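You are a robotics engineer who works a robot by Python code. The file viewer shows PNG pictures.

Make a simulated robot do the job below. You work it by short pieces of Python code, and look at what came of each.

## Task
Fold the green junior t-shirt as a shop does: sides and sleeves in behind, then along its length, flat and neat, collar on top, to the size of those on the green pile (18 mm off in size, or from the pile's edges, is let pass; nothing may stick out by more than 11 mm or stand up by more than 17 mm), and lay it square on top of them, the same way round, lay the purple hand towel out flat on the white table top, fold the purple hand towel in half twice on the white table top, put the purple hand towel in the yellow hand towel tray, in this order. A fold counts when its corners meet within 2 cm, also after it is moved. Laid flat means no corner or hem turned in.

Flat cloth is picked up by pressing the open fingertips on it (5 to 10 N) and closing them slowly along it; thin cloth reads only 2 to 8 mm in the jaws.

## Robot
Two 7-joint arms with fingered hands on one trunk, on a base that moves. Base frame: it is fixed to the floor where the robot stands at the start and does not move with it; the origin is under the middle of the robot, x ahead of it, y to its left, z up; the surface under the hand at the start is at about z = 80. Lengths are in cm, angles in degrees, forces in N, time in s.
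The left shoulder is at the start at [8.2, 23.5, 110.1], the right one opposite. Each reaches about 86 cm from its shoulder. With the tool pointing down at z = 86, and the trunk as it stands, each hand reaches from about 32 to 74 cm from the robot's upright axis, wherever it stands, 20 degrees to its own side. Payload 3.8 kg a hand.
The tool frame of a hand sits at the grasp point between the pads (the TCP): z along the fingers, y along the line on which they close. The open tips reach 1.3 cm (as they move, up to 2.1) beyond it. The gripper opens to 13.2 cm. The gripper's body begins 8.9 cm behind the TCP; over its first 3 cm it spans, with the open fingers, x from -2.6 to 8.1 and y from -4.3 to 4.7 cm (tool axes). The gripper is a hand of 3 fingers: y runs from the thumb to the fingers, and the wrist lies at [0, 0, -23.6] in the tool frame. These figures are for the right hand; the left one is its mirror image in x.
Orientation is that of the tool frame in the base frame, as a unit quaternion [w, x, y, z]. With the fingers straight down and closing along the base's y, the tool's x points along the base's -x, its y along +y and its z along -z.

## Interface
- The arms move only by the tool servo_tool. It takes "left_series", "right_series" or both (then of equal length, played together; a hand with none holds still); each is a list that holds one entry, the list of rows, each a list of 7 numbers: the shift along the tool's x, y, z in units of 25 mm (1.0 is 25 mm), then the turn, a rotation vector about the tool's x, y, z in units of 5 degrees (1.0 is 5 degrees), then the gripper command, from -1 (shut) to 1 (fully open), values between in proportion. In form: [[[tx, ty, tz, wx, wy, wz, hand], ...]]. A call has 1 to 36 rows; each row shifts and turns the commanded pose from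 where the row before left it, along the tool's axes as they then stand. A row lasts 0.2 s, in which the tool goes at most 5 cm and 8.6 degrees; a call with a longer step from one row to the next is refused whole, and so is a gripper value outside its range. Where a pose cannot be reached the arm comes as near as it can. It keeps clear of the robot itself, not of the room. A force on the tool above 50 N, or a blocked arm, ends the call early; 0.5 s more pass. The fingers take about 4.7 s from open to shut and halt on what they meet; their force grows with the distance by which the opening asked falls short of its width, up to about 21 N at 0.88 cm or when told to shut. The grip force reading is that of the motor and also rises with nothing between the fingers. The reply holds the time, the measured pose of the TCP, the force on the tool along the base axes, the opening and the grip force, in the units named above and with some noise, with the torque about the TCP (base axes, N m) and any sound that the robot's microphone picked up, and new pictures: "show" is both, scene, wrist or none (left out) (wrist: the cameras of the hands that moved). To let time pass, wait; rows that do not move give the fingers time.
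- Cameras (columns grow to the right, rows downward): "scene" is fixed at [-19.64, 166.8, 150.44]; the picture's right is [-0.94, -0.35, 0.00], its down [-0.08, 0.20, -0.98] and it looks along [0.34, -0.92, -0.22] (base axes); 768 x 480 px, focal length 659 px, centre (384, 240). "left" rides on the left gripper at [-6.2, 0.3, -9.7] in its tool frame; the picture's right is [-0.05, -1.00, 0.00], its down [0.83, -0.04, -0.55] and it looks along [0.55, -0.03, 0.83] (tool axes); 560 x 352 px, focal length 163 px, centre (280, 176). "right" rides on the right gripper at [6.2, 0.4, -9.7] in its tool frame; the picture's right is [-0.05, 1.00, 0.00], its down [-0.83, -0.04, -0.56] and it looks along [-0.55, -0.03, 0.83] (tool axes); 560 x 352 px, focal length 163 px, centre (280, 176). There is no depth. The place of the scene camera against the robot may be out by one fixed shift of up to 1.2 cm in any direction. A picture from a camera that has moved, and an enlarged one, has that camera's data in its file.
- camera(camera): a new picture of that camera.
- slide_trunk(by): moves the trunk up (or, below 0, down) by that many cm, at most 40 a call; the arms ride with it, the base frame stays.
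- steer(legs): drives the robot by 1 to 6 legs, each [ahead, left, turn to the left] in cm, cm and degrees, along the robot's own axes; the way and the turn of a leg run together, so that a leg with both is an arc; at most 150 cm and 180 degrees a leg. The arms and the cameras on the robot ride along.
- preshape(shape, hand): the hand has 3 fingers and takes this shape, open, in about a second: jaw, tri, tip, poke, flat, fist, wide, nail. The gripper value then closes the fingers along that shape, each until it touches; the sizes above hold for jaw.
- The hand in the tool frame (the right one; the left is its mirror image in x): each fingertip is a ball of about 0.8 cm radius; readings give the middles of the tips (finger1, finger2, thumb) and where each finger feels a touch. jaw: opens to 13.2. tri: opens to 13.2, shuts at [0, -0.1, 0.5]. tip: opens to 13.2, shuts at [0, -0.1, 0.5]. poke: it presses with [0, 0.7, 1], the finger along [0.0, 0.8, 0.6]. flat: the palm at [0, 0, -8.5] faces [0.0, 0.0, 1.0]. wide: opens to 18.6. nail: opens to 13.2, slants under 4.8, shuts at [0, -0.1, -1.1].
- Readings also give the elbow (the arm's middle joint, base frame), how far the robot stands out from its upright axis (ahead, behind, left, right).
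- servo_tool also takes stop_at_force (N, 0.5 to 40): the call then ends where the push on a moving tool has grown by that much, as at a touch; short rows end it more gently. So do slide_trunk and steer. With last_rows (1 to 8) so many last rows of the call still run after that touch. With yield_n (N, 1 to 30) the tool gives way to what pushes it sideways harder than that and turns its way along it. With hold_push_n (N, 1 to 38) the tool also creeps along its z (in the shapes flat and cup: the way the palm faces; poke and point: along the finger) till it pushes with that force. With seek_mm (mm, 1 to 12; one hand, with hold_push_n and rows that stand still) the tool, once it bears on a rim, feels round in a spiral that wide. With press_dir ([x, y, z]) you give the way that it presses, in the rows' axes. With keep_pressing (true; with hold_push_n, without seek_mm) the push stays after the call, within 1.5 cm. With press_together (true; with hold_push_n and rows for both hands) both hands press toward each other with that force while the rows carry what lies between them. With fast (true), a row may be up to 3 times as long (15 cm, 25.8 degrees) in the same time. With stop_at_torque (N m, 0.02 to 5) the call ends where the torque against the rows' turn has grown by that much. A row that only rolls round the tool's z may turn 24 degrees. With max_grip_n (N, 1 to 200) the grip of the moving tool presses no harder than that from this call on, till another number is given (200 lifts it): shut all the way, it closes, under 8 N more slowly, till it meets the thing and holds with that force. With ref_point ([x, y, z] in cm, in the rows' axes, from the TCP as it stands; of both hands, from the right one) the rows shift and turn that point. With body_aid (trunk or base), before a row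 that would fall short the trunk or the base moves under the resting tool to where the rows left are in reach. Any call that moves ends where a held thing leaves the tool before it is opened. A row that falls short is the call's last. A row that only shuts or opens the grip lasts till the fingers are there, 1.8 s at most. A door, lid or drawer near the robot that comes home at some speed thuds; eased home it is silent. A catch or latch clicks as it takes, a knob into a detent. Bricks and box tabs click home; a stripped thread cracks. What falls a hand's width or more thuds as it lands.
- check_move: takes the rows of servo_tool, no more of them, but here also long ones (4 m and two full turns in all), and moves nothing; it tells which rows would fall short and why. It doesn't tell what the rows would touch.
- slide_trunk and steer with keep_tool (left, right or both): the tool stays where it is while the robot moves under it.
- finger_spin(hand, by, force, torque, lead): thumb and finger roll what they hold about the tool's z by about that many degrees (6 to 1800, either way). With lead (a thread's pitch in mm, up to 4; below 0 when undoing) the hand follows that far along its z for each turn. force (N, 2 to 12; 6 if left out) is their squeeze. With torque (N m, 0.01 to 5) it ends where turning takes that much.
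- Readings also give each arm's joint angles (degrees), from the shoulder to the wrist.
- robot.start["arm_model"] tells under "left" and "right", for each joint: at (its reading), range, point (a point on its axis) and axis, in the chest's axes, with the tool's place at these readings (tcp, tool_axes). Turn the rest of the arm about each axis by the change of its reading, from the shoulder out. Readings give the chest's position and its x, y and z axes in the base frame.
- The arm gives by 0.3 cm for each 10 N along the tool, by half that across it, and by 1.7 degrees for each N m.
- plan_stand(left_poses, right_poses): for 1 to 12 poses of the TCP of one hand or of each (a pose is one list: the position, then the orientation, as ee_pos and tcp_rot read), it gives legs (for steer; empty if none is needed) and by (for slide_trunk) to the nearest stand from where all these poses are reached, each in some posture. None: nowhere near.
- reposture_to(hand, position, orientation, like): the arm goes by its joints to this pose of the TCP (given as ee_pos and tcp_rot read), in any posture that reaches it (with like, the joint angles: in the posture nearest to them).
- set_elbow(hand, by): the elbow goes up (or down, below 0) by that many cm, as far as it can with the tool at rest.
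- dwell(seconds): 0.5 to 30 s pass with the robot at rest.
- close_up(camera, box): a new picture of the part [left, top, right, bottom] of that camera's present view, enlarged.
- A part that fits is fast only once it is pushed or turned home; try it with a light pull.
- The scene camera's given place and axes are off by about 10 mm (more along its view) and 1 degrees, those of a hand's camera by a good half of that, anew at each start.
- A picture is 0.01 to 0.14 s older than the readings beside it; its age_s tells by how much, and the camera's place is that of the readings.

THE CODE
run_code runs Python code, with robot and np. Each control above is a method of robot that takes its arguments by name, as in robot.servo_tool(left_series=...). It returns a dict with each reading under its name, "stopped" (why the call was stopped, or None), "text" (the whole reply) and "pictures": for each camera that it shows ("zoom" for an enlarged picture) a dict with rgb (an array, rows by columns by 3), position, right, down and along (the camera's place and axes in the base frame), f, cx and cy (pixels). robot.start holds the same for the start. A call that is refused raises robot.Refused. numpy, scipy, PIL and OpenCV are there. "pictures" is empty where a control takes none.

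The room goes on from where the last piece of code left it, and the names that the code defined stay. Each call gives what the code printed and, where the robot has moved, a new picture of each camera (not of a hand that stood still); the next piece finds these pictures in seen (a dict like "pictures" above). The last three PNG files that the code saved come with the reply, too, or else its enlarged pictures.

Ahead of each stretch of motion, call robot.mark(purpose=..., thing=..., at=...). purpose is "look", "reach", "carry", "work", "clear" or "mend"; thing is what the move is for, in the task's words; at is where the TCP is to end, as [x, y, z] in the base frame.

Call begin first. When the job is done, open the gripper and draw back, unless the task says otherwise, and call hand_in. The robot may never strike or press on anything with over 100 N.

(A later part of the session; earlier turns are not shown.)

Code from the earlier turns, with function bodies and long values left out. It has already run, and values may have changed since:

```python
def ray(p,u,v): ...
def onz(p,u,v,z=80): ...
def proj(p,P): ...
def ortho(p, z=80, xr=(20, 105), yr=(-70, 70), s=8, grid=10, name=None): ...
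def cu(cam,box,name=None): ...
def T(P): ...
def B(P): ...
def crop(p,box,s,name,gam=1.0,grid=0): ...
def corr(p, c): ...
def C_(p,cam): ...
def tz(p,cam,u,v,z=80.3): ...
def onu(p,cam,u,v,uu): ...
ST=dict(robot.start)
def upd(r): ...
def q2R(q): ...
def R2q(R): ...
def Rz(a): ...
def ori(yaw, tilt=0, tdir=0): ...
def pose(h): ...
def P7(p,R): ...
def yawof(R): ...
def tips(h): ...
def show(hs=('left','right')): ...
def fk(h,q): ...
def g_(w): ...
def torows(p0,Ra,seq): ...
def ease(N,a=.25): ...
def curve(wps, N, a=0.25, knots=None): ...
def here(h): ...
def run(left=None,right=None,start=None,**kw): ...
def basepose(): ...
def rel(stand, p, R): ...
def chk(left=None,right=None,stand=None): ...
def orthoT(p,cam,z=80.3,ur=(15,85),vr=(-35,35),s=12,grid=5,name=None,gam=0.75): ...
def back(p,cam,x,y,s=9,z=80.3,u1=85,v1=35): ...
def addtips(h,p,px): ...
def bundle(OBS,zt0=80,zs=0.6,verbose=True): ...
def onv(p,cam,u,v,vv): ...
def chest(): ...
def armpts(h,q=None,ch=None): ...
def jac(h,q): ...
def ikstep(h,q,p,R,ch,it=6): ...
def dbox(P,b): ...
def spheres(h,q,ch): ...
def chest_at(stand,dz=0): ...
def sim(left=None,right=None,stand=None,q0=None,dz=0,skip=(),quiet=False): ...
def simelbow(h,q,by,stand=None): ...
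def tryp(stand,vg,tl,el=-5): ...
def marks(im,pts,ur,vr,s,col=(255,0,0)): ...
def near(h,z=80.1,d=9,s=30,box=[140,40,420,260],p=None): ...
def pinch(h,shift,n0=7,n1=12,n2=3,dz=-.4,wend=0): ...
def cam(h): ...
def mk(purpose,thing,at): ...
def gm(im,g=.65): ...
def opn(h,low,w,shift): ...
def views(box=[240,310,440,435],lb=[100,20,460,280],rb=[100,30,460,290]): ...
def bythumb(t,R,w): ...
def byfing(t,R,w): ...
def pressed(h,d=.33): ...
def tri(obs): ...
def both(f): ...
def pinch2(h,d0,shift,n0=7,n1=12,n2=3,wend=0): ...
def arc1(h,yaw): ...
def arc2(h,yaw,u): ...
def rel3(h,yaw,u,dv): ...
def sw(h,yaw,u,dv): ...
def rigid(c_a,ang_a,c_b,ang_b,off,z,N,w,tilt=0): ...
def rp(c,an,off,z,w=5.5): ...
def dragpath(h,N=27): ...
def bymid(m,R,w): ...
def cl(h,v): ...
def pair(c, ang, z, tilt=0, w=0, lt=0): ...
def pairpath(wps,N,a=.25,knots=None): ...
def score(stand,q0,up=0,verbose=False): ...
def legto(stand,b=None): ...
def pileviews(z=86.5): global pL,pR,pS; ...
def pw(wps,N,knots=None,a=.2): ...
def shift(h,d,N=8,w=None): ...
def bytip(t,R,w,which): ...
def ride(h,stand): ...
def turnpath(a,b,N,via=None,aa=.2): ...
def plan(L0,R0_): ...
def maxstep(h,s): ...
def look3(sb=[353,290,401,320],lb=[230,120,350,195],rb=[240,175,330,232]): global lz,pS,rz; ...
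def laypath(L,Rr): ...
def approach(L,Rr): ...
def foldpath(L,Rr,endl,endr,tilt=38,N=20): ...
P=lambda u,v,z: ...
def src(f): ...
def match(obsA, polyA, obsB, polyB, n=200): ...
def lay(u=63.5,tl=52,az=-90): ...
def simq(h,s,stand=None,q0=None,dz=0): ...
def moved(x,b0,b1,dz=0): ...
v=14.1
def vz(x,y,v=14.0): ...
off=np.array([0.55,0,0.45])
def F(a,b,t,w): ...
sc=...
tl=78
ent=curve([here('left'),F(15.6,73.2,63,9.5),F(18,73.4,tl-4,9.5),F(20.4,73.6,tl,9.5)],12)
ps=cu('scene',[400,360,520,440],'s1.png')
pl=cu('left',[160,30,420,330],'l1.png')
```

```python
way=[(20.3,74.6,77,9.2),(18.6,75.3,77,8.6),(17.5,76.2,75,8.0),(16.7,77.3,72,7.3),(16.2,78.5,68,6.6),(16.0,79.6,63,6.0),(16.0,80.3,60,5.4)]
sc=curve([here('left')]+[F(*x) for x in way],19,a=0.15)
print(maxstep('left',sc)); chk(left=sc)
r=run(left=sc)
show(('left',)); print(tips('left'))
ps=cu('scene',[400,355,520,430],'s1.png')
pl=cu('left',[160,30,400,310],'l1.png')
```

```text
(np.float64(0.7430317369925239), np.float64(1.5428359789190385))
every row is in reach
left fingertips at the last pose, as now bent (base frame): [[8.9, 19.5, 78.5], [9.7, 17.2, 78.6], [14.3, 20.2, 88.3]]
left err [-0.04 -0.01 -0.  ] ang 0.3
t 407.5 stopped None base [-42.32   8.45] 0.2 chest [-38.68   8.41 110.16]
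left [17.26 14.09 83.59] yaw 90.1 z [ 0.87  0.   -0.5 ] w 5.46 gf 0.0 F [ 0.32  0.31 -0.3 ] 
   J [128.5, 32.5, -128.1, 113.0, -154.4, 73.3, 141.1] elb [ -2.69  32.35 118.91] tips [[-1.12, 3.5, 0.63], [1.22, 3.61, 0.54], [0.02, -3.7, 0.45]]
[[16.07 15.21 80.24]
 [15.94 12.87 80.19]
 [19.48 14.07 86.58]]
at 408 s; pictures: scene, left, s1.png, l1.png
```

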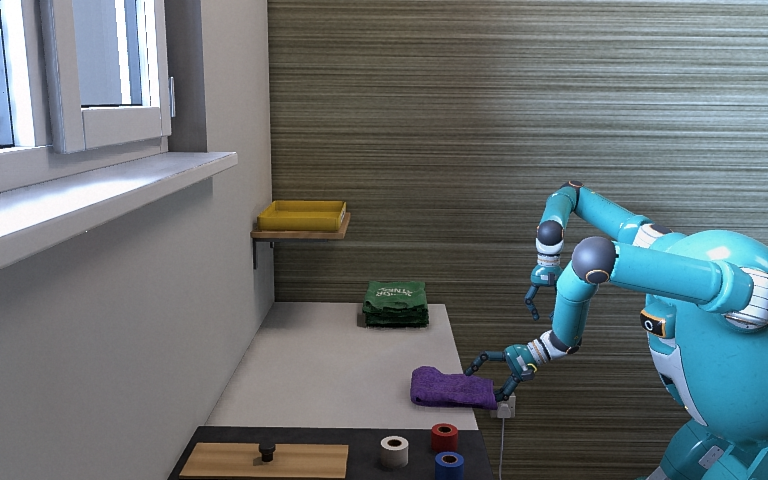

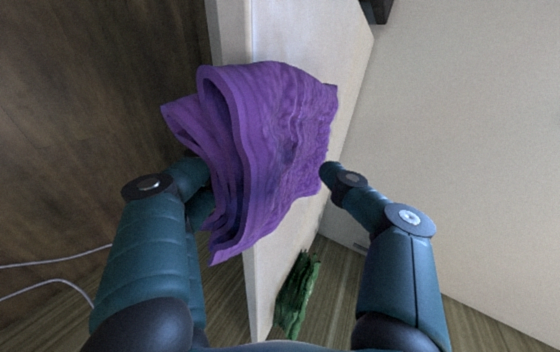

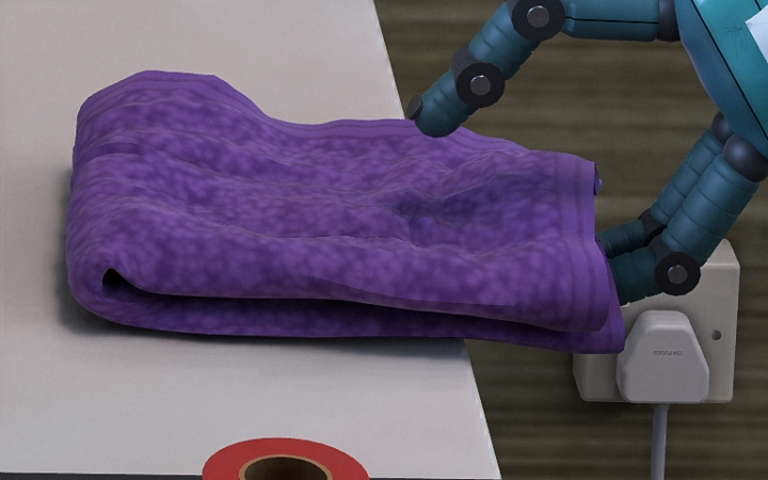

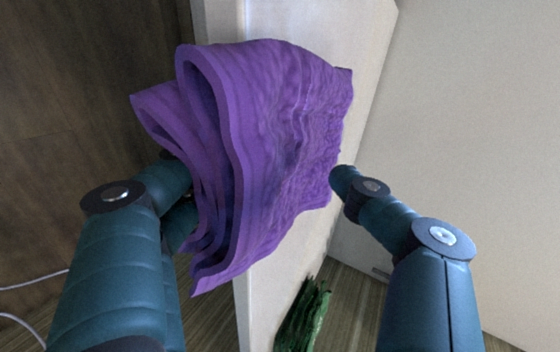

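```python
pl=cu('left',[165,120,285,260],'l1.png')
crop(pl,[120,0,440,352],3,'l1g.png',gam=0.5,grid=50)
ps=cu('scene',[470,368,520,415],'s1.png')
```

```text
at 408 s; pictures: l1.png, l1g.png, s1.png
```

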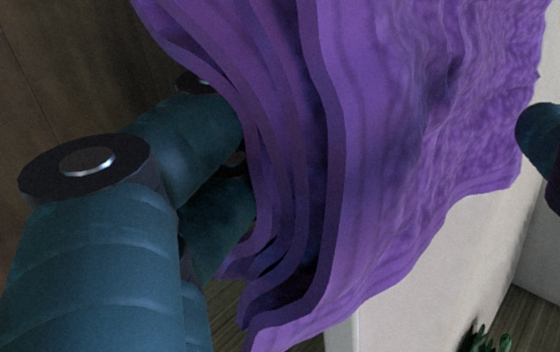

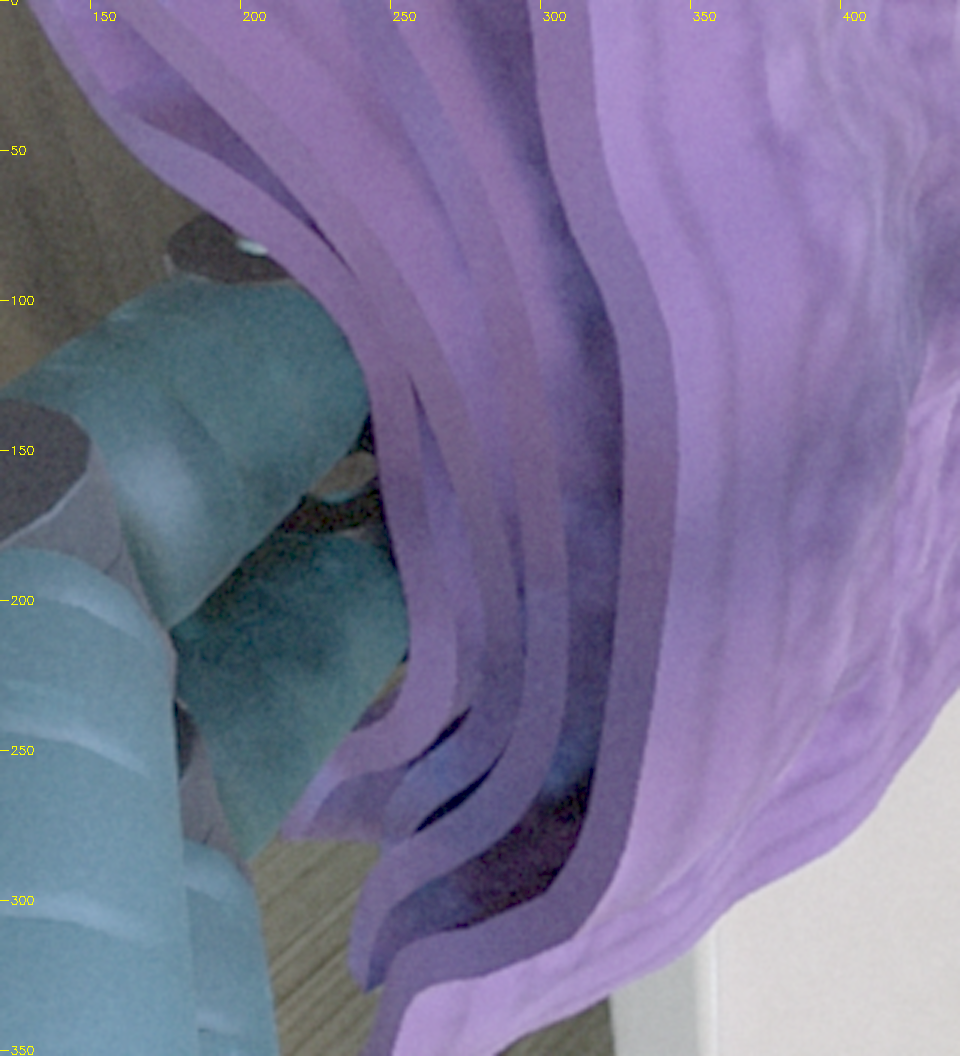

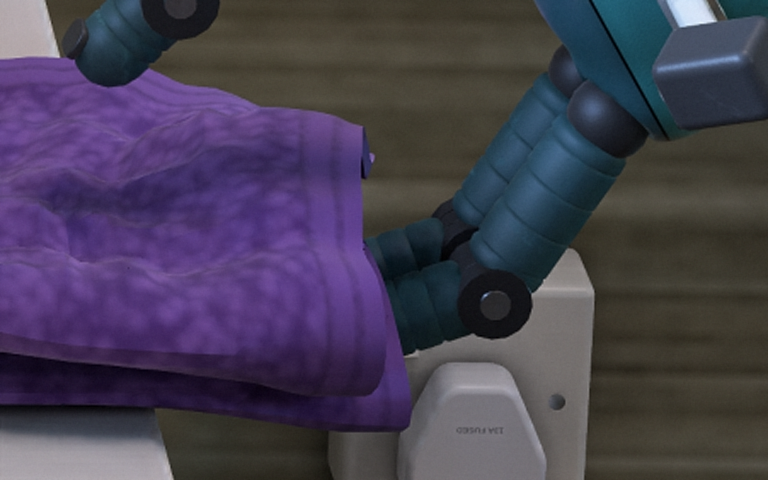

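```python
s=[]
ws=np.linspace(5.4,1.4,10)[1:]
for w_ in ws: s.append(F(16.0,80.3,60,w_))
pe=s[-1][0]
for w_ in (0.9,0.4,0,0,0): s.append((pe,s[-1][1],w_))
mk('reach','purple hand towel',pe)
r=run(left=s,max_grip_n=9)
show(('left',)); print(tips('left'))
ps=cu('scene',[400,355,520,430],'s1.png')
pl=cu('left',[160,30,400,310],'l1.png')
```

```text
left err [0.01 0.04 0.01] ang 0.3
t 410.7 stopped None base [-42.32   8.45] 0.2 chest [-38.68   8.41 110.16]
left [16.31 14.14 81.87] yaw 89.9 z [ 0.87  0.   -0.5 ] w 1.25 gf 8.7 F [0.51 0.24 0.  ] 
   J [126.1, 31.4, -128.2, 113.1, -156.1, 75.4, 142.3] elb [ -2.36  32.14 117.29] tips [[-1.25, 1.07, 0.35], [1.15, 1.17, 0.38], [0.06, -1.42, 0.26]]
[[16.08 15.4  80.77]
 [16.06 13.   80.66]
 [17.24 14.08 82.97]]
at 411 s; pictures: scene, left, s1.png, l1.png
```

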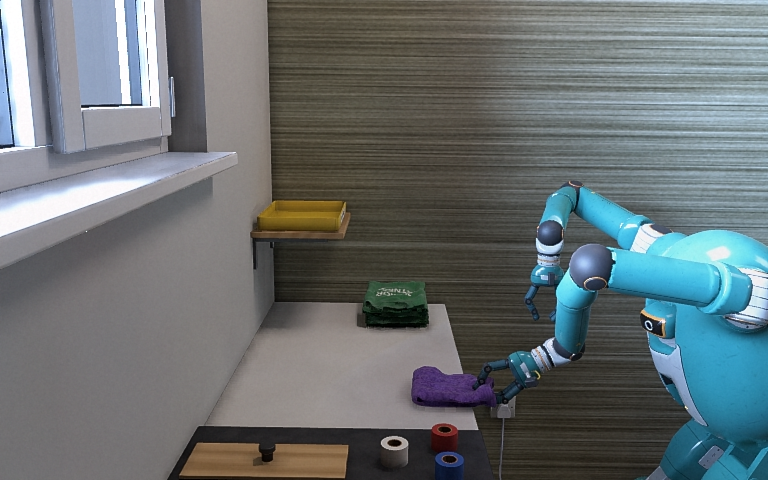

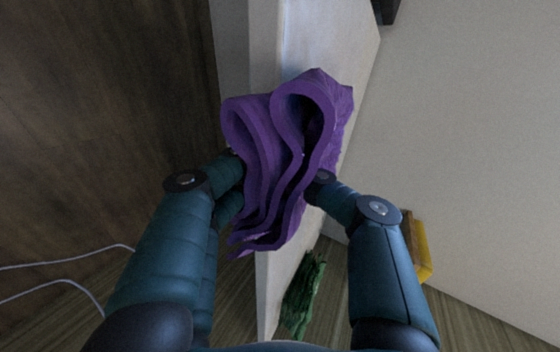

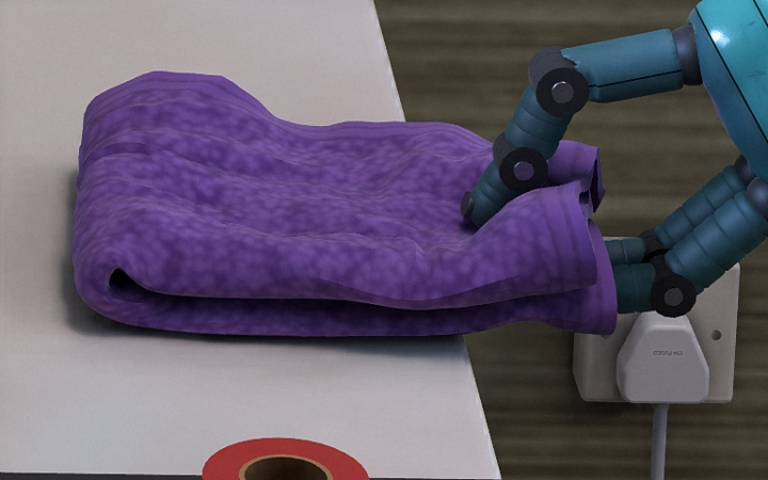

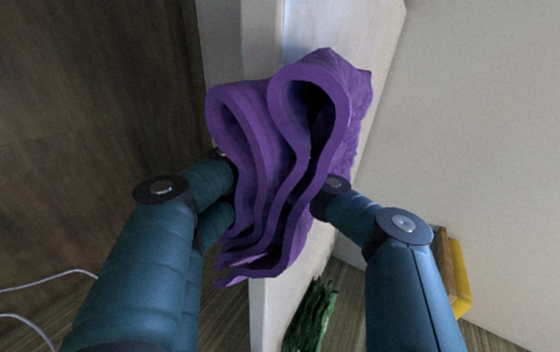

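```python
x0=here('left'); print(x0[2])
wp=[x0,(np.array([18.2,14.2,88.]),ori(90,60,0),0),(np.array([23.5,14.6,96.5]),ori(90,58,0),0),(np.array([25.5,17,104.]),ori(88,57,-2),0),(np.array([24,27,117.]),ori(73,58,-17),0),(np.array([20,36,128.5]),ori(60,60,-30),0)]
s=curve(wp,34)
print(maxstep('left',s)); sim(left=s,skip=('table',)); chk(left=s)
```

```text
0
(np.float64(2.2909728591557914), np.float64(2.00847020199641))
left ikerr 0.0 q [ 158.   91. -105.   89.  -62.   52.   -0.] elb [-22.54  57.33 127.83] {} 
    qmin [ 128.   30. -135.   89. -155.   36.   -0.] qmax [ 160.   91. -105.  115.  -62.   75.  146.]
  arm-arm (22.8, 7, 'fore', 'wrist')
every row is in reach
left fingertips at the last pose, as now bent (base frame): [[6.8, 42.0, 127.3], [6.3, 39.7, 127.2], [7.7, 40.7, 129.5]]
at 411 s; pictures: scene
```

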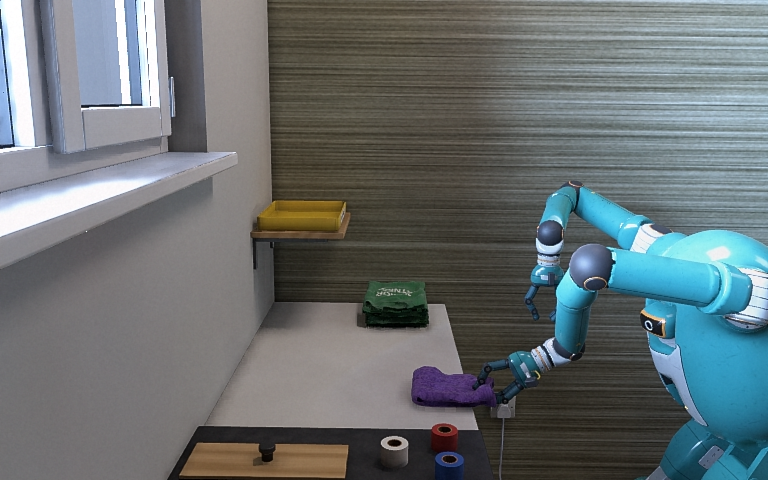

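```python
mk('carry','purple hand towel',[63.5,-40.5,114.8])
r=run(left=s)
show(('left',))
sc_=cam('scene')
q=proj(C_(sc_,'scene'),B(pose('left')[0]))[0]; print(q)
ps=cu('scene',[q[0]-70,q[1]-35,q[0]+70,q[1]+105],'s1.png')
```

```text
left err [ 0.37  0.1  -0.06] ang 0.3
t 417.9 stopped None base [-42.32   8.45] 0.2 chest [-38.66   8.41 110.13]
left [ 20.37  36.1  128.44] yaw 60.5 z [ 0.75 -0.43 -0.5 ] w 1.25 gf 8.9 F [ 0.06 -0.13 -0.4 ] 
   J [151.5, 90.9, -96.3, 87.3, -63.5, 54.3, 0.1] elb [-21.69  57.38 127.  ] tips [[-1.25, 1.07, 0.35], [1.15, 1.17, 0.38], [-0.01, -1.34, 0.27]]
[482.86 216.57]
at 418 s; pictures: scene, left, s1.png
```

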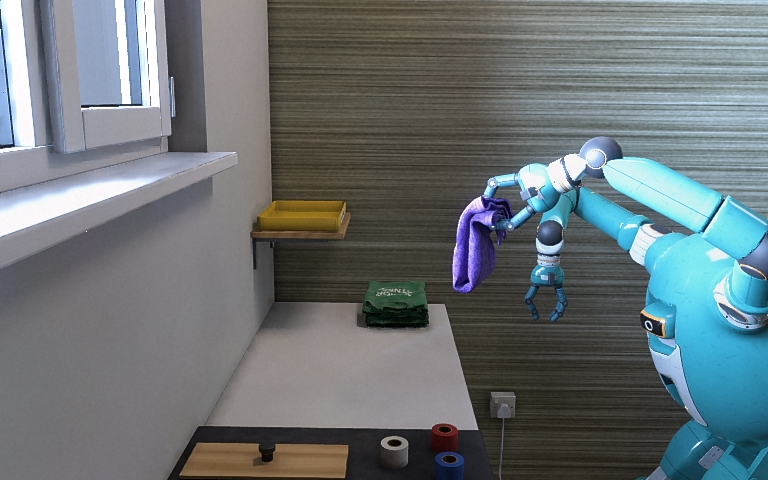

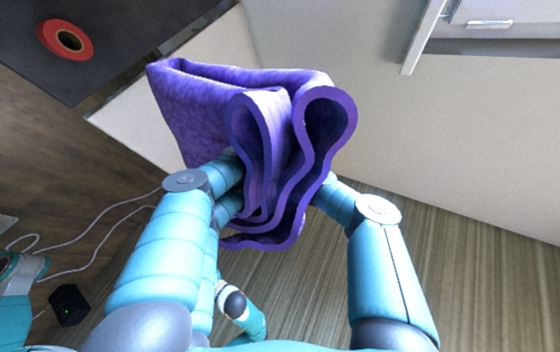

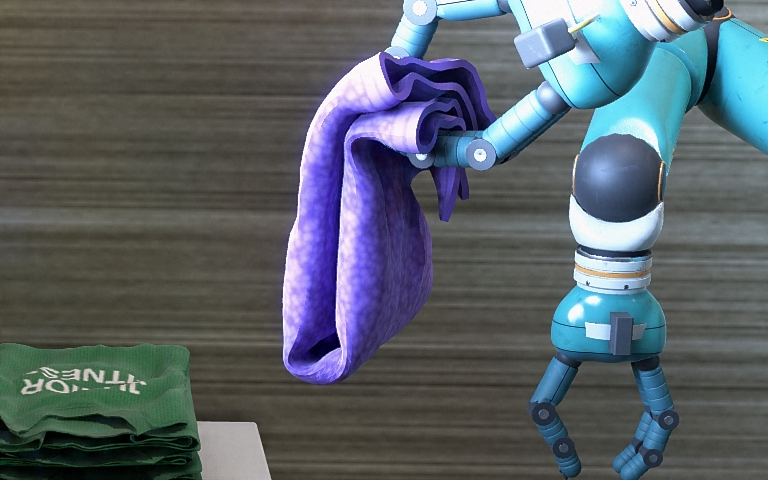

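```python
pl=cam('left')
P,e=tri([('scene',ps,320,384),('left',pl,147,68)]); print(P,e)
p,R,w=here('left'); d=P+off-p; print(d, Rz(30)@d)
r=upd(robot.slide_trunk(by=8))
show(); print(ST['trunk travel left (down, up)'],ST['chest axes'],ST['stands out'])
```

```text
[ 23.74  40.43 114.07] [0.43, 0.48]
[  3.93   4.33 -13.92] [  1.24   5.71 -13.92]
t 421.4 stopped None base [-42.3    8.45] 0.2 chest [-43.6    8.4  118.27]
left [ 20.59  36.07 136.14] yaw 60.3 z [ 0.74 -0.44 -0.51] w 1.25 gf 9.1 F [ 0.48  0.15 -0.2 ] 
   J [103.8, 76.1, -55.9, 74.8, -75.6, 63.4, -2.3] elb [-20.28  55.39 131.4 ] tips [[-1.25, 1.07, 0.35], [1.15, 1.17, 0.38], [-0.01, -1.34, 0.27]]
right [ -5.5  -15.67  98.88] yaw 90.4 z [-0.01 -0.   -1.  ] w 2.82 gf 0.1 F [-0.16 -0.15  0.2 ] 
   J [77.8, 77.1, -61.5, 124.4, -83.5, 89.7, 65.0] elb [-20.53 -41.49 122.5 ] tips [[1.21, 2.25, 0.59], [-1.23, 2.19, 0.52], [0.03, -2.42, 0.3]]
[-48.0, 0.1] [[0.931, 0.3426, -0.1261], [-0.3453, 0.9385, -0.0001], [0.1183, 0.0437, 0.992]] [65.0, 28.0, 54.0, 56.0]
at 421 s; pictures: scene, right, left
```

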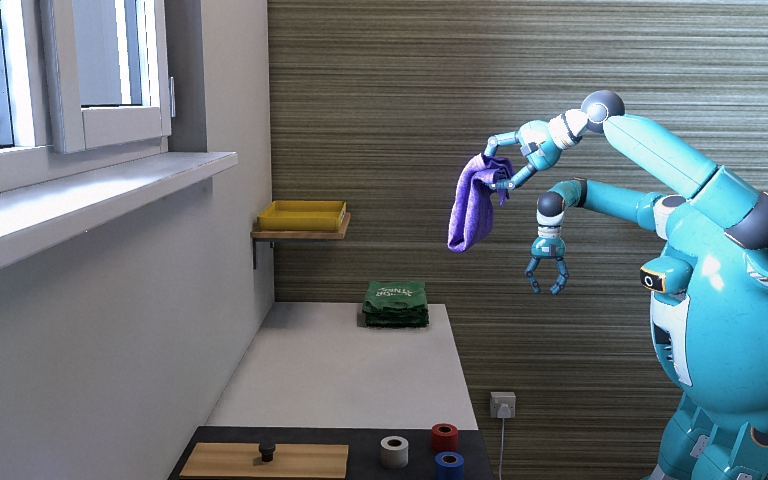

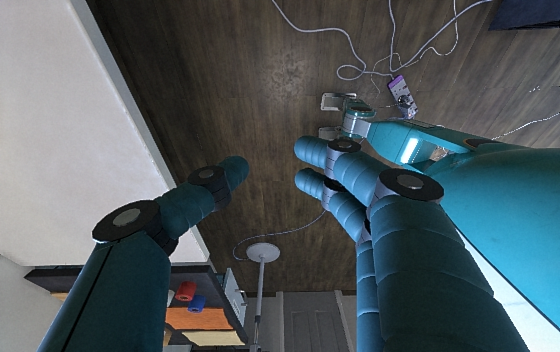

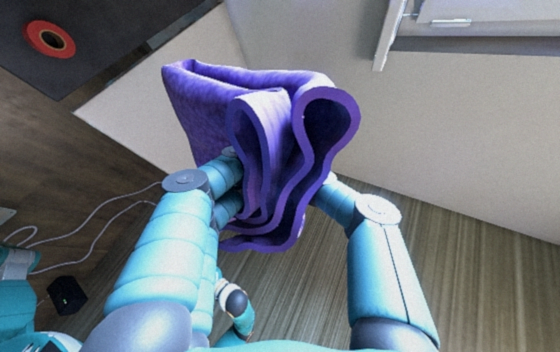

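```python
pr=cam('right'); crop(pr,[320,80,560,260],4,'r1g.png',gam=0.8,grid=20)
for (x,y) in [(395,121),(430,128),(465,137),(500,143),(555,148)]:
    print((x,y),[ (onu(pr,'right',x,y,uu)-np.array([-42.3,8.45,0])).round(1) for uu in (-36,-42,-48)])
ps=cu('scene',[610,170,768,480],'s1.png')
```

```text
(395, 121) [array([  6.3, -16.5,  65. ]), array([  0.3, -13.9,  56.4]), array([ -5.7, -11.3,  47.8])]
(430, 128) [array([  6.3, -18.2,  75.7]), array([  0.3, -15.9,  69.3]), array([ -5.7, -13.6,  62.9])]
(465, 137) [array([  6.3, -18.9,  82.6]), array([  0.3, -16.8,  77.6]), array([ -5.7, -14.6,  72.5])]
(500, 143) [array([  6.3, -19.8,  87.1]), array([  0.3, -17.8,  82.9]), array([ -5.7, -15.8,  78.8])]
(555, 148) [array([  6.3, -21.1,  91.6]), array([  0.3, -19.4,  88.3]), array([ -5.7, -17.6,  85.1])]
at 424 s; pictures: r1g.png, s1.png
```

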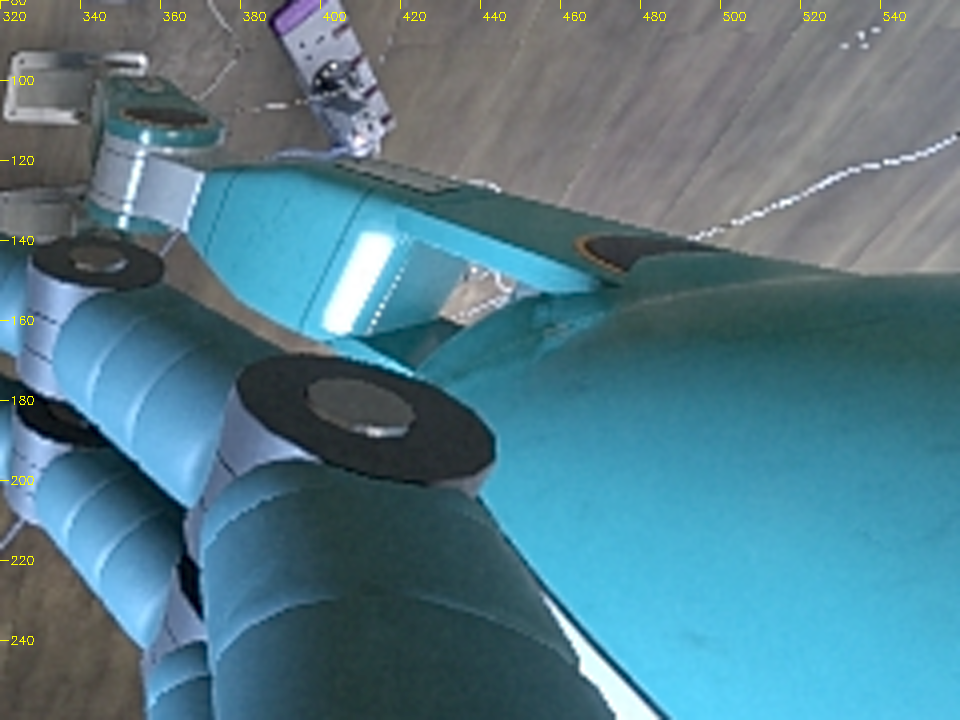

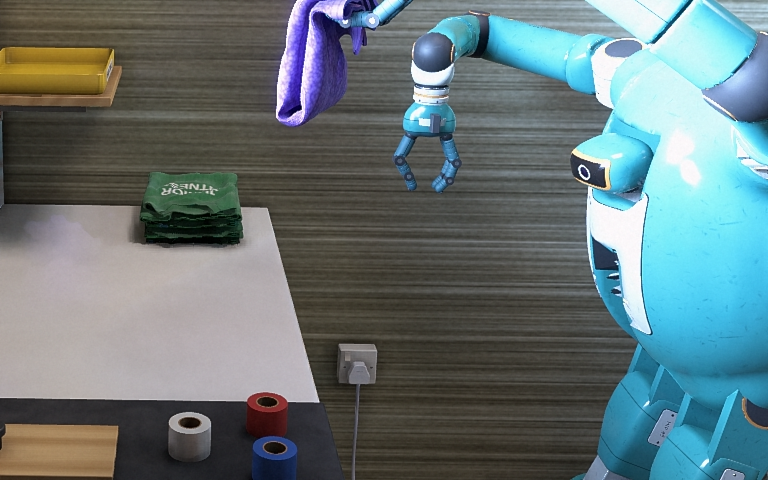

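```python
def LR(t,az=-90): return ori(az+90,t,az)
def laypath(x0,u=63.5):
    A=curve([x0,(np.array([u-1,-48,135.]),LR(68),0),(np.array([u,-51.5,130.]),LR(72),0),(np.array([u,-51.5,127.5]),LR(72),0)],14)
    Bq=curve([A[-1],(np.array([u,-48,124.5]),LR(68),0),(np.array([u,-42,121.8]),LR(61),0),(np.array([u,-37.5,119.5]),LR(55),0),(np.array([u,-39.0,116.3]),LR(53),0),(np.array([u,-40.5,114.9]),LR(52),0)],20)
    return A,Bq
b0=basepose()
for S2 in [(-2,0,-60),(-2,-4,-58),(-2,-5,-55),(-1,-3,-62)]:
    S2=np.array(S2,float)
    x2=moved(here('left'),b0,S2); xr=moved(here('right'),b0,S2)
    A,Bq=laypath(x2)
    print('=====',S2,x2[0].round(1),'right',xr[0].round(1))
    sim(left=A+Bq,right=[xr]*34,stand=S2); chk(left=A+Bq,stand=S2)
```

```text
===== [ -2.   0. -60.] [ 53.2 -40.8 136.1] right [ -4.6 -43.9  98.9]
left ikerr 0.0 q [ 80.  75. -56.  69. -71.  53. -22.] elb [ 51.86   4.93 123.09] {'shelf': (5.5, 33, 'palm'), 'tray': (1.3, 33, 'palm')} 
    qmin [ 80.  56. -56.  35. -75.  47. -35.] qmax [104.  81. -49.  74. -68.  63.  -3.]
right ikerr 0.0 q [ 78.  77. -62. 124. -84.  90.  65.] elb [-34.46 -43.79 122.41] {} 
    qmin [ 78.  77. -62. 124. -84.  90.  65.] qmax [ 78.  77. -62. 124. -84.  90.  65.]
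  arm-arm (37.0, 8, 'upper', 'upper')
every row is in reach
left fingertips at the last pose, as now bent (base frame): [[8.1, 52.3, 114.1], [7.6, 50.0, 114.1], [9.3, 50.9, 116.1]]
===== [ -2.  -4. -58.] [ 54.6 -42.9 136.1] right [ -3.1 -48.   98.9]
left ikerr 0.0 q [ 78.  79. -55.  74. -69.  52. -22.] elb [ 51.79   4.93 123.26] {'shelf': (5.5, 33, 'palm'), 'tray': (1.3, 33, 'palm')} 
    qmin [ 77.  61. -56.  47. -75.  46. -31.] qmax [104.  85. -49.  78. -65.  63.  -3.]
right ikerr 0.0 q [ 78.  77. -62. 124. -84.  90.  65.] elb [-32.91 -48.9  122.41] {} 
    qmin [ 78.  77. -62. 124. -84.  90.  65.] qmax [ 78.  77. -62. 124. -84.  90.  65.]
  arm-arm (37.0, 5, 'upper', 'upper')
every row is in reach
left fingertips at the last pose, as now bent (base frame): [[6.2, 51.3, 114.1], [5.7, 49.0, 114.0], [7.3, 49.9, 116.1]]
===== [ -2.  -5. -55.] [ 56.6 -40.9 136.1] right [ -0.8 -49.   98.9]
left ikerr 0.0 q [ 80.  75. -55.  72. -70.  54. -23.] elb [ 51.25   4.62 122.94] {'shelf': (5.5, 33, 'palm'), 'tray': (1.3, 33, 'palm')} 
    qmin [ 79.  57. -56.  44. -75.  47. -33.] qmax [104.  81. -49.  76. -66.  63.  -3.]
right ikerr 0.0 q [ 78.  77. -62. 124. -84.  90.  65.] elb [-30.52 -51.45 122.41] {'rwall': (5.0, 0, 'fore')} 
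    qmin [ 78.  77. -62. 124. -84.  90.  65.] qmax [ 78.  77. -62. 124. -84.  90.  65.]
  arm-arm (37.0, 7, 'upper', 'upper')
every row is in reach
left fingertips at the last pose, as now bent (base frame): [[8.2, 48.9, 114.1], [7.6, 46.6, 114.0], [9.3, 47.4, 116.1]]
===== [ -1.  -3. -62.] [ 52.8 -45.7 136.1] right [ -5.2 -46.8  98.9]
left ikerr 0.0 q [ 75.  85. -55.  80. -69.  50. -19.] elb [ 53.35   5.74 124.08] {'shelf': (5.5, 33, 'palm'), 'tray': (1.3, 33, 'palm')} 
    qmin [ 75.  69. -56.  55. -75.  43. -25.] qmax [104.  91. -50.  83. -64.  63.  -3.]
right ikerr 0.0 q [ 78.  77. -62. 124. -84.  90.  65.] elb [-34.97 -45.63 122.41] {} 
    qmin [ 78.  77. -62. 124. -84.  90.  65.] qmax [ 78.  77. -62. 124. -84.  90.  65.]
  arm-arm (37.0, 3, 'upper', 'upper')
every row is in reach
left fingertips at the last pose, as now bent (base frame): [[2.9, 53.5, 114.1], [2.5, 51.1, 114.0], [4.1, 52.1, 116.1]]
at 424 s; pictures: scene
```

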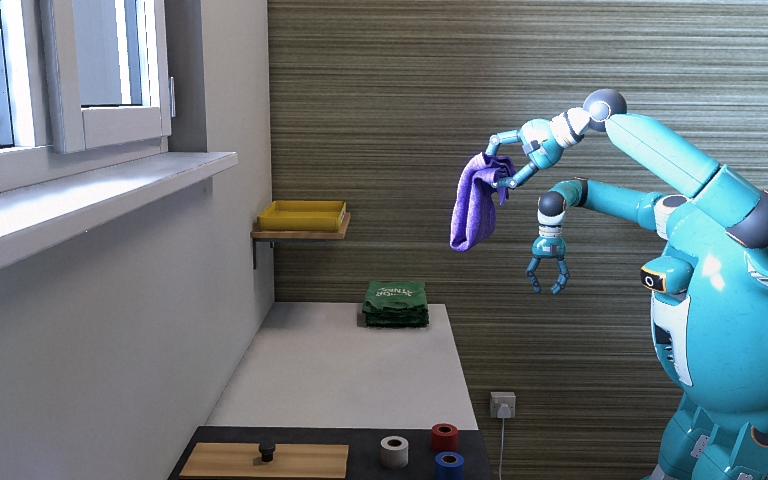

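```python
S2=np.array([-2.,-4,-58]); leg=legto(S2); print(leg)
mk('carry','purple hand towel',[63.5,-40.5,114.9])
r=upd(robot.steer(legs=[leg]))
show()
ps=cu('scene',[235,130,385,250],'s1.png')
```

```text
[43.128991064506216, 8.960081405025104, -58.2]
t 427.9 stopped None base [-2.   -3.15] -56.3 chest [ -2.96  -1.48 118.28]
left [ 55.62 -39.36 136.47] yaw 3.8 z [ 0.05 -0.86 -0.5 ] w 1.22 gf 9.0 F [ 0.21 -0.29 -0.2 ] 
   J [104.1, 76.2, -56.0, 74.9, -75.6, 63.4, -2.2] elb [ 49.14   5.19 131.51] tips [[-1.25, 1.07, 0.35], [1.15, 1.17, 0.38], [-0.01, -1.34, 0.27]]
right [ -1.78 -46.52  99.01] yaw 34.1 z [-0.  0. -1.] w 2.82 gf 0.1 F [-0.15  0.16  0.  ] 
   J [78.0, 77.2, -61.6, 124.7, -83.5, 89.7, 65.1] elb [-31.61 -48.51 122.5 ] tips [[1.21, 2.25, 0.59], [-1.23, 2.19, 0.52], [0.03, -2.42, 0.3]]
at 428 s; pictures: scene, right, left, s1.png
```

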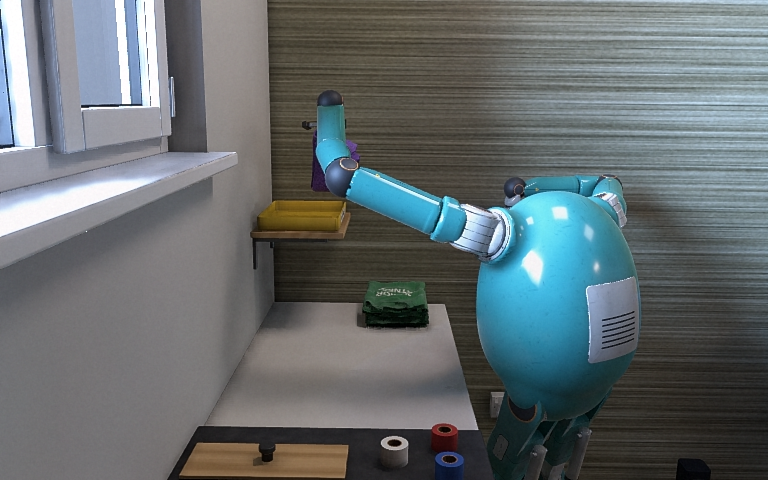

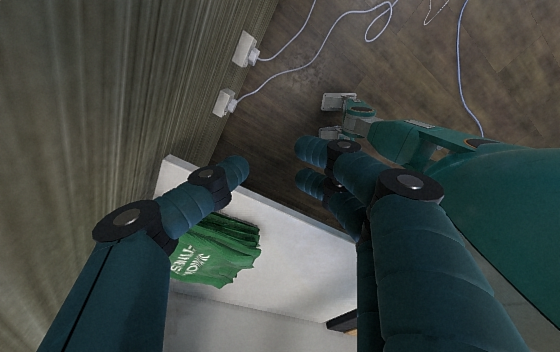

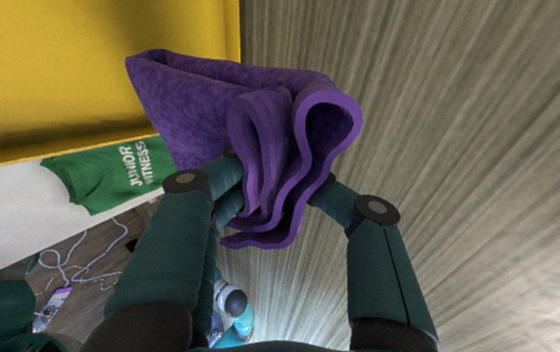

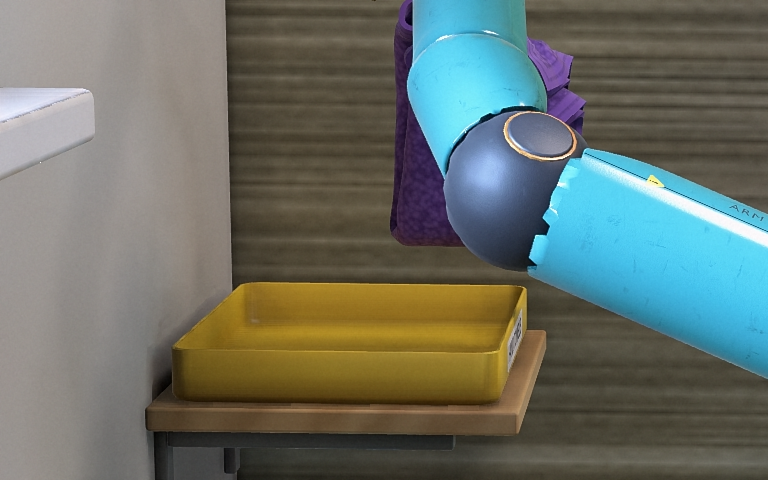

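```python
pl=cam('left'); crop(pl,[0,0,280,200],4,'l1g.png',gam=0.8,grid=20)
print(T(pl['position']))
for nm,(x,y) in dict(far1=(239,5),far2=(241,60),near1=(0,166),near2=(80,152),near3=(155,138)).items(): print(nm,tz(pl,'left',x,y,115.9))
print('towel bottom tube corner',tri([('scene',ps,400,243),('left',pl,128,57)]))
print('towel side',onv(ps,'scene',391,215,-41.5),onv(ps,'scene',585,105,-37))
```

```text
[ 61.33 -30.45 141.06]
far1 [ 70.68 -58.55 115.9 ]
far2 [ 63.36 -58.66 115.9 ]
near1 [ 53.03 -29.27 115.9 ]
near2 [ 52.83 -33.77 115.9 ]
near3 [ 52.63 -40.88 115.9 ]
towel bottom tube corner (array([ 61.36, -38.18, 122.27]), [0.25, 0.34])
towel side [ 62.14 -41.5  123.98] [ 46.94 -37.   133.05]
at 430 s; pictures: l1g.png
```

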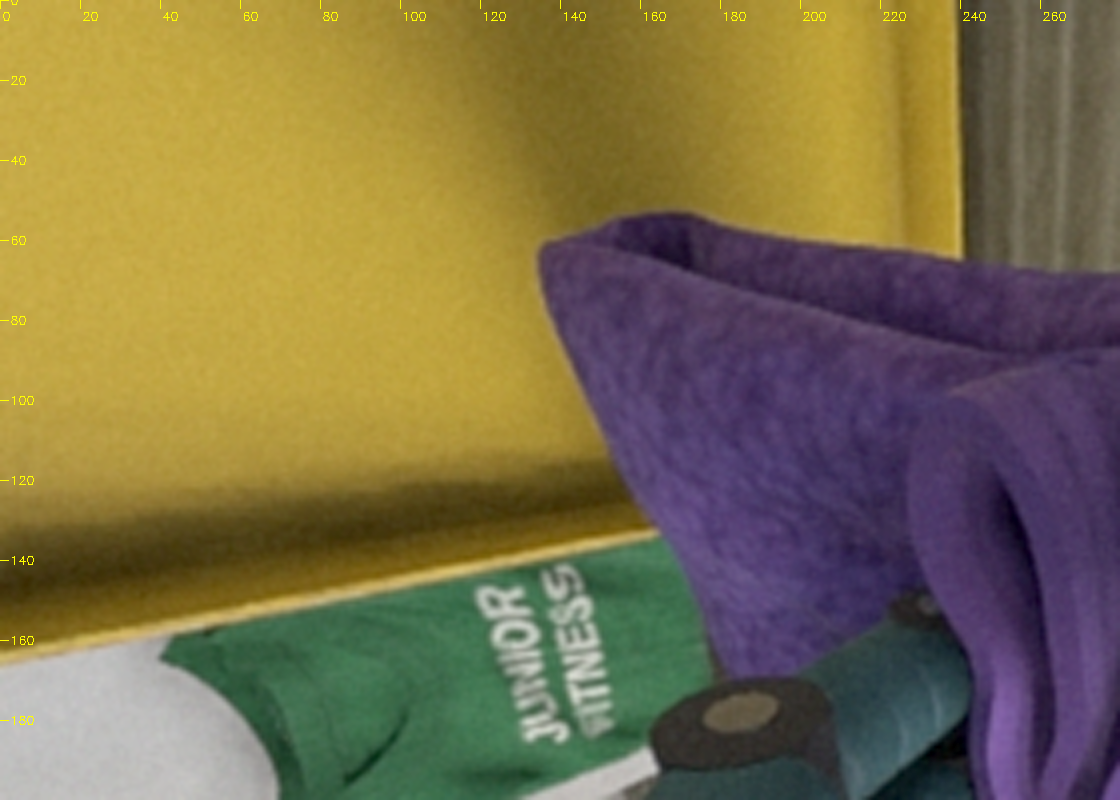

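```python
u=65.0
x0=here('left')
A=curve([x0,(np.array([62.5,-47.5,135.3]),LR(67),0),(np.array([u,-52,131.]),LR(72),0),(np.array([u,-52.5,127.8]),LR(72),0)],18)
Bq=curve([A[-1],(np.array([u,-49,124.5]),LR(69),0),(np.array([u,-43,121.6]),LR(62),0),(np.array([u,-38,119.0]),LR(55),0),(np.array([u,-39.7,114.9]),LR(52),0)],18)
print(maxstep('left',A)); sim(left=A+Bq); chk(left=A+Bq)
```

```text
(np.float64(1.724408556343515), np.float64(1.1365541535546533))
left ikerr 0.0 q [ 81.  72. -54.  65. -69.  55. -27.] elb [ 51.08   4.52 122.69] {'shelf': (5.5, 35, 'palm'), 'tray': (1.3, 35, 'palm'), 'wall': (4.5, 13, 'cam')} 
    qmin [ 81.  44. -56.  12. -75.  49. -50.] qmax [106.  76. -47.  74. -65.  63.  -3.]
  arm-arm (36.9, 11, 'upper', 'upper')
every row is in reach
left fingertips at the last pose, as now bent (base frame): [[75.7, -14.3, 113.8], [73.4, -15.1, 113.7], [75.0, -16.1, 115.7]]
at 430 s; pictures: scene
```

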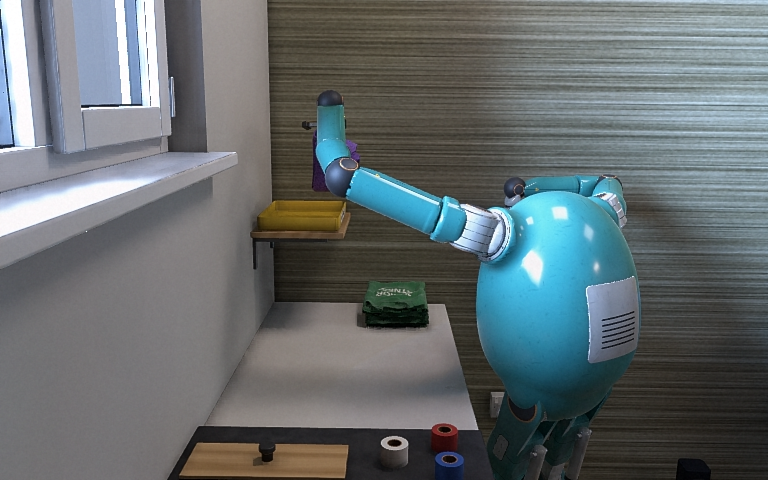

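```python
for u,vv,tl in [(64.2,-51.5,80),(64.2,-51,76),(63.8,-51,80)]:
    A=curve([x0,(np.array([61.5,-45.5,134.3]),LR(70),0),(np.array([u,vv+1,130.]),LR(tl-1),0),(np.array([u,vv,127.3]),LR(tl),0)],18)
    Bq=curve([A[-1],(np.array([u,-48,124.3]),LR(tl-6),0),(np.array([u+0.3,-42.5,121.6]),LR(64),0),(np.array([u+0.5,-38,119.0]),LR(56),0),(np.array([u+0.5,-39.7,114.9]),LR(52),0)],18)
    print(u,vv,tl,maxstep('left',A)); sim(left=A+Bq)
```

```text
64.2 -51.5 80 (np.float64(1.5075680239855114), np.float64(1.7496047967161188))
left ikerr 0.0 q [ 81.  73. -55.  66. -69.  55. -26.] elb [ 51.1    4.72 122.79] {'shelf': (5.5, 35, 'palm'), 'tray': (1.3, 35, 'palm'), 'wall': (4.8, 29, 'cam')} 
    qmin [ 80.  56. -56.  46. -75.  40. -42.] qmax [104.  77. -44.  74. -63.  63.  -3.]
  arm-arm (37.0, 4, 'upper', 'upper')
64.2 -51 76 (np.float64(1.4732022461885426), np.float64(1.6560430026281523))
left ikerr 0.0 q [ 81.  73. -55.  66. -69.  55. -26.] elb [ 51.1    4.72 122.79] {'shelf': (5.5, 35, 'palm'), 'tray': (1.3, 35, 'palm'), 'wall': (4.8, 29, 'cam')} 
    qmin [ 80.  56. -56.  44. -75.  44. -39.] qmax [104.  77. -46.  74. -65.  63.  -3.]
  arm-arm (37.0, 5, 'upper', 'upper')
63.8 -51 80 (np.float64(1.4488901984933067), np.float64(1.8298577520181292))
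left ikerr 0.0 q [ 81.  73. -55.  67. -69.  54. -26.] elb [ 51.12   4.95 122.85] {'shelf': (5.5, 35, 'palm'), 'tray': (1.3, 35, 'palm'), 'wall': (5.2, 29, 'cam')} 
    qmin [ 80.  57. -56.  50. -75.  39. -39.] qmax [104.  77. -44.  74. -63.  63.  -3.]
  arm-arm (37.0, 5, 'upper', 'upper')
at 430 s; pictures: none, as the robot has not moved
```

```python
u,vv,tl=64.3,-51.7,79
A=curve([x0,(np.array([61.5,-45.5,134.3]),LR(70),0),(np.array([u,vv+1,130.2]),LR(tl-1),0),(np.array([u,vv,127.6]),LR(tl),0)],18)
r=run(left=A)
show(('left',))
ps=cu('scene',[235,140,385,250],'s1.png')
pl=cam('left'); crop(pl,[0,0,400,280],2.6,'l1g.png',gam=0.8,grid=20)
```

```text
left err [ 0.05 -0.04 -0.01] ang 0.4
t 433.8 stopped None base [-1.99 -3.15] -56.3 chest [ -2.95  -1.51 118.28]
left [ 64.35 -51.74 127.59] yaw 1.1 z [ 0.   -0.98 -0.19] w 1.15 gf 9.1 F [ 0.28 -0.1  -0.3 ] 
   J [87.5, 55.0, -43.8, 45.2, -64.4, 41.8, -40.5] elb [ 48.52  -5.01 122.51] tips [[-1.24, 0.99, 0.4], [1.21, 1.07, 0.42], [0.05, -1.38, 0.4]]
at 434 s; pictures: scene, left, s1.png, l1g.png
```

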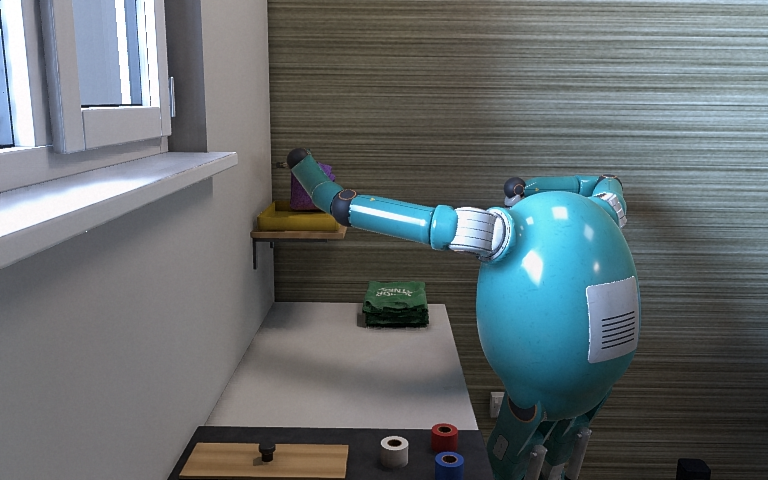

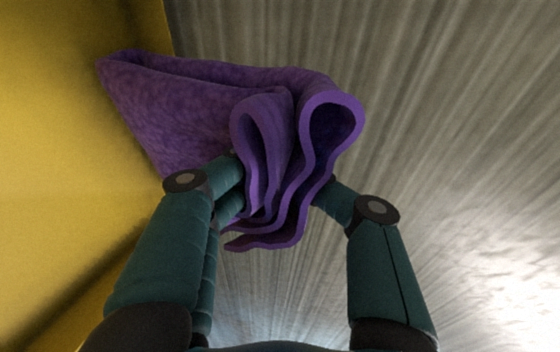

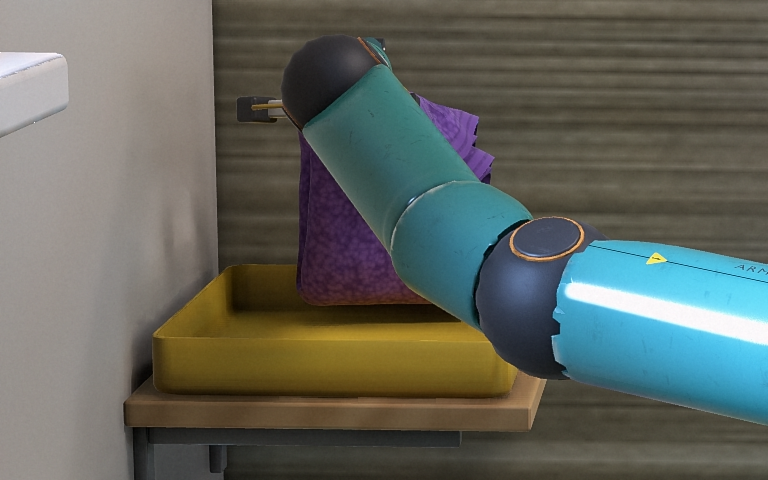

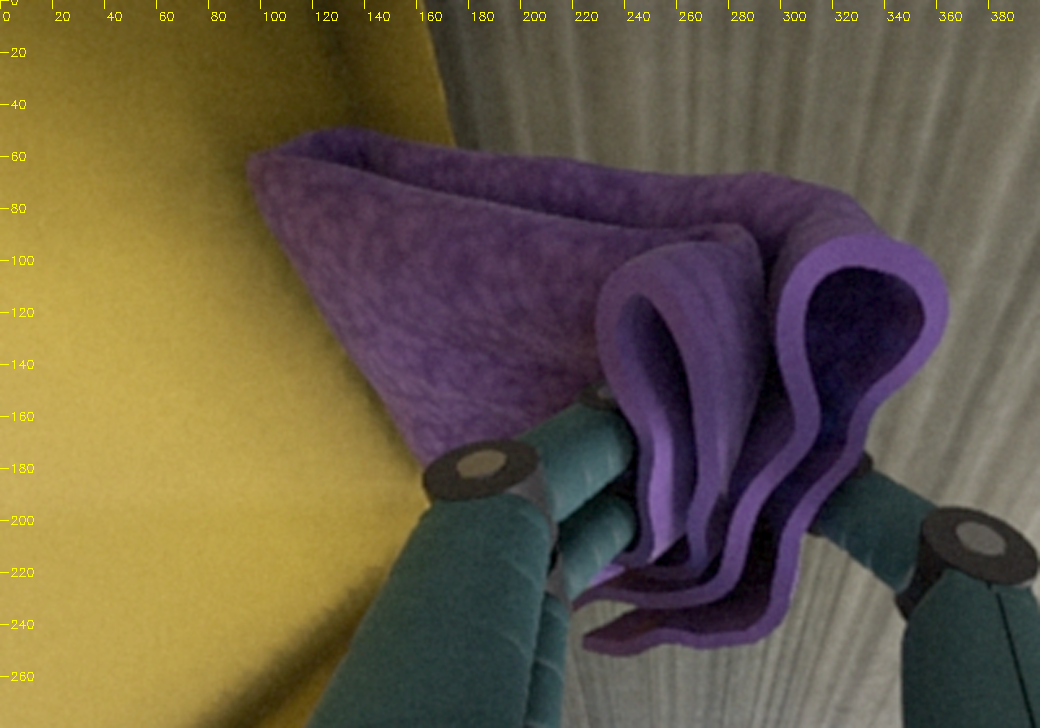

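```python
print(tri([('scene',ps,305,303),('left',pl,96,62)]))
print('far rim',tz(pl,'left',163,10,115.9),'far floor',tz(pl,'left',128,10,112.3),'near side floor',tz(pl,'left',100,262,112.3))
x0=here('left')
Bq=curve([x0,(np.array([u,-51.0,125.6]),LR(78),0),(np.array([u,-47.8,123.3]),LR(73),0),(np.array([u+0.3,-42.8,121.0]),LR(64),0),(np.array([u+0.5,-39.0,118.4]),LR(56),0)],16)
print(maxstep('left',Bq)); sim(left=Bq)
r=run(left=Bq)
show(('left',))
ps=cu('scene',[235,150,385,250],'s1.png')
pl=cam('left'); crop(pl,[100,0,500,300],2.4,'l1g.png',gam=0.8,grid=20)
```

```text
(array([ 70.05, -53.  , 113.82]), [0.06, 0.08])
far rim [ 73.79 -58.29 115.9 ] far floor [ 73.77 -58.47 112.3 ] near side floor [ 54.56 -46.68 112.3 ]
(np.float64(1.4323059627487809), np.float64(2.341298272562126))
left ikerr 0.0 q [ 81.  75. -51.  68. -68.  55. -27.] elb [ 51.17   5.9  123.33] {'tray': (4.1, 15, 'palm'), 'wall': (4.7, 15, 'cam')} 
    qmin [ 81.  55. -51.  45. -68.  41. -41.] qmax [ 87.  75. -44.  68. -64.  55. -27.]
  arm-arm (37.1, 0, 'upper', 'upper')
left err [ 0.04 -0.02  0.  ] ang 0.2
t 439.1 stopped None base [-1.99 -3.15] -56.3 chest [ -2.94  -1.52 118.28]
left [ 64.84 -39.02 118.4 ] yaw -0.3 z [ 0.   -0.83 -0.56] w 1.07 gf 8.6 F [ 0.27 -0.42 -0.1 ] 
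   J [80.2, 74.7, -51.0, 67.7, -68.0, 54.6, -26.9] elb [ 51.18   5.86 123.2 ] tips [[-1.19, 1.11, 0.48], [1.17, 1.2, 0.51], [0.01, -1.34, 0.27]]
at 439 s; pictures: scene, left, s1.png, l1g.png
```

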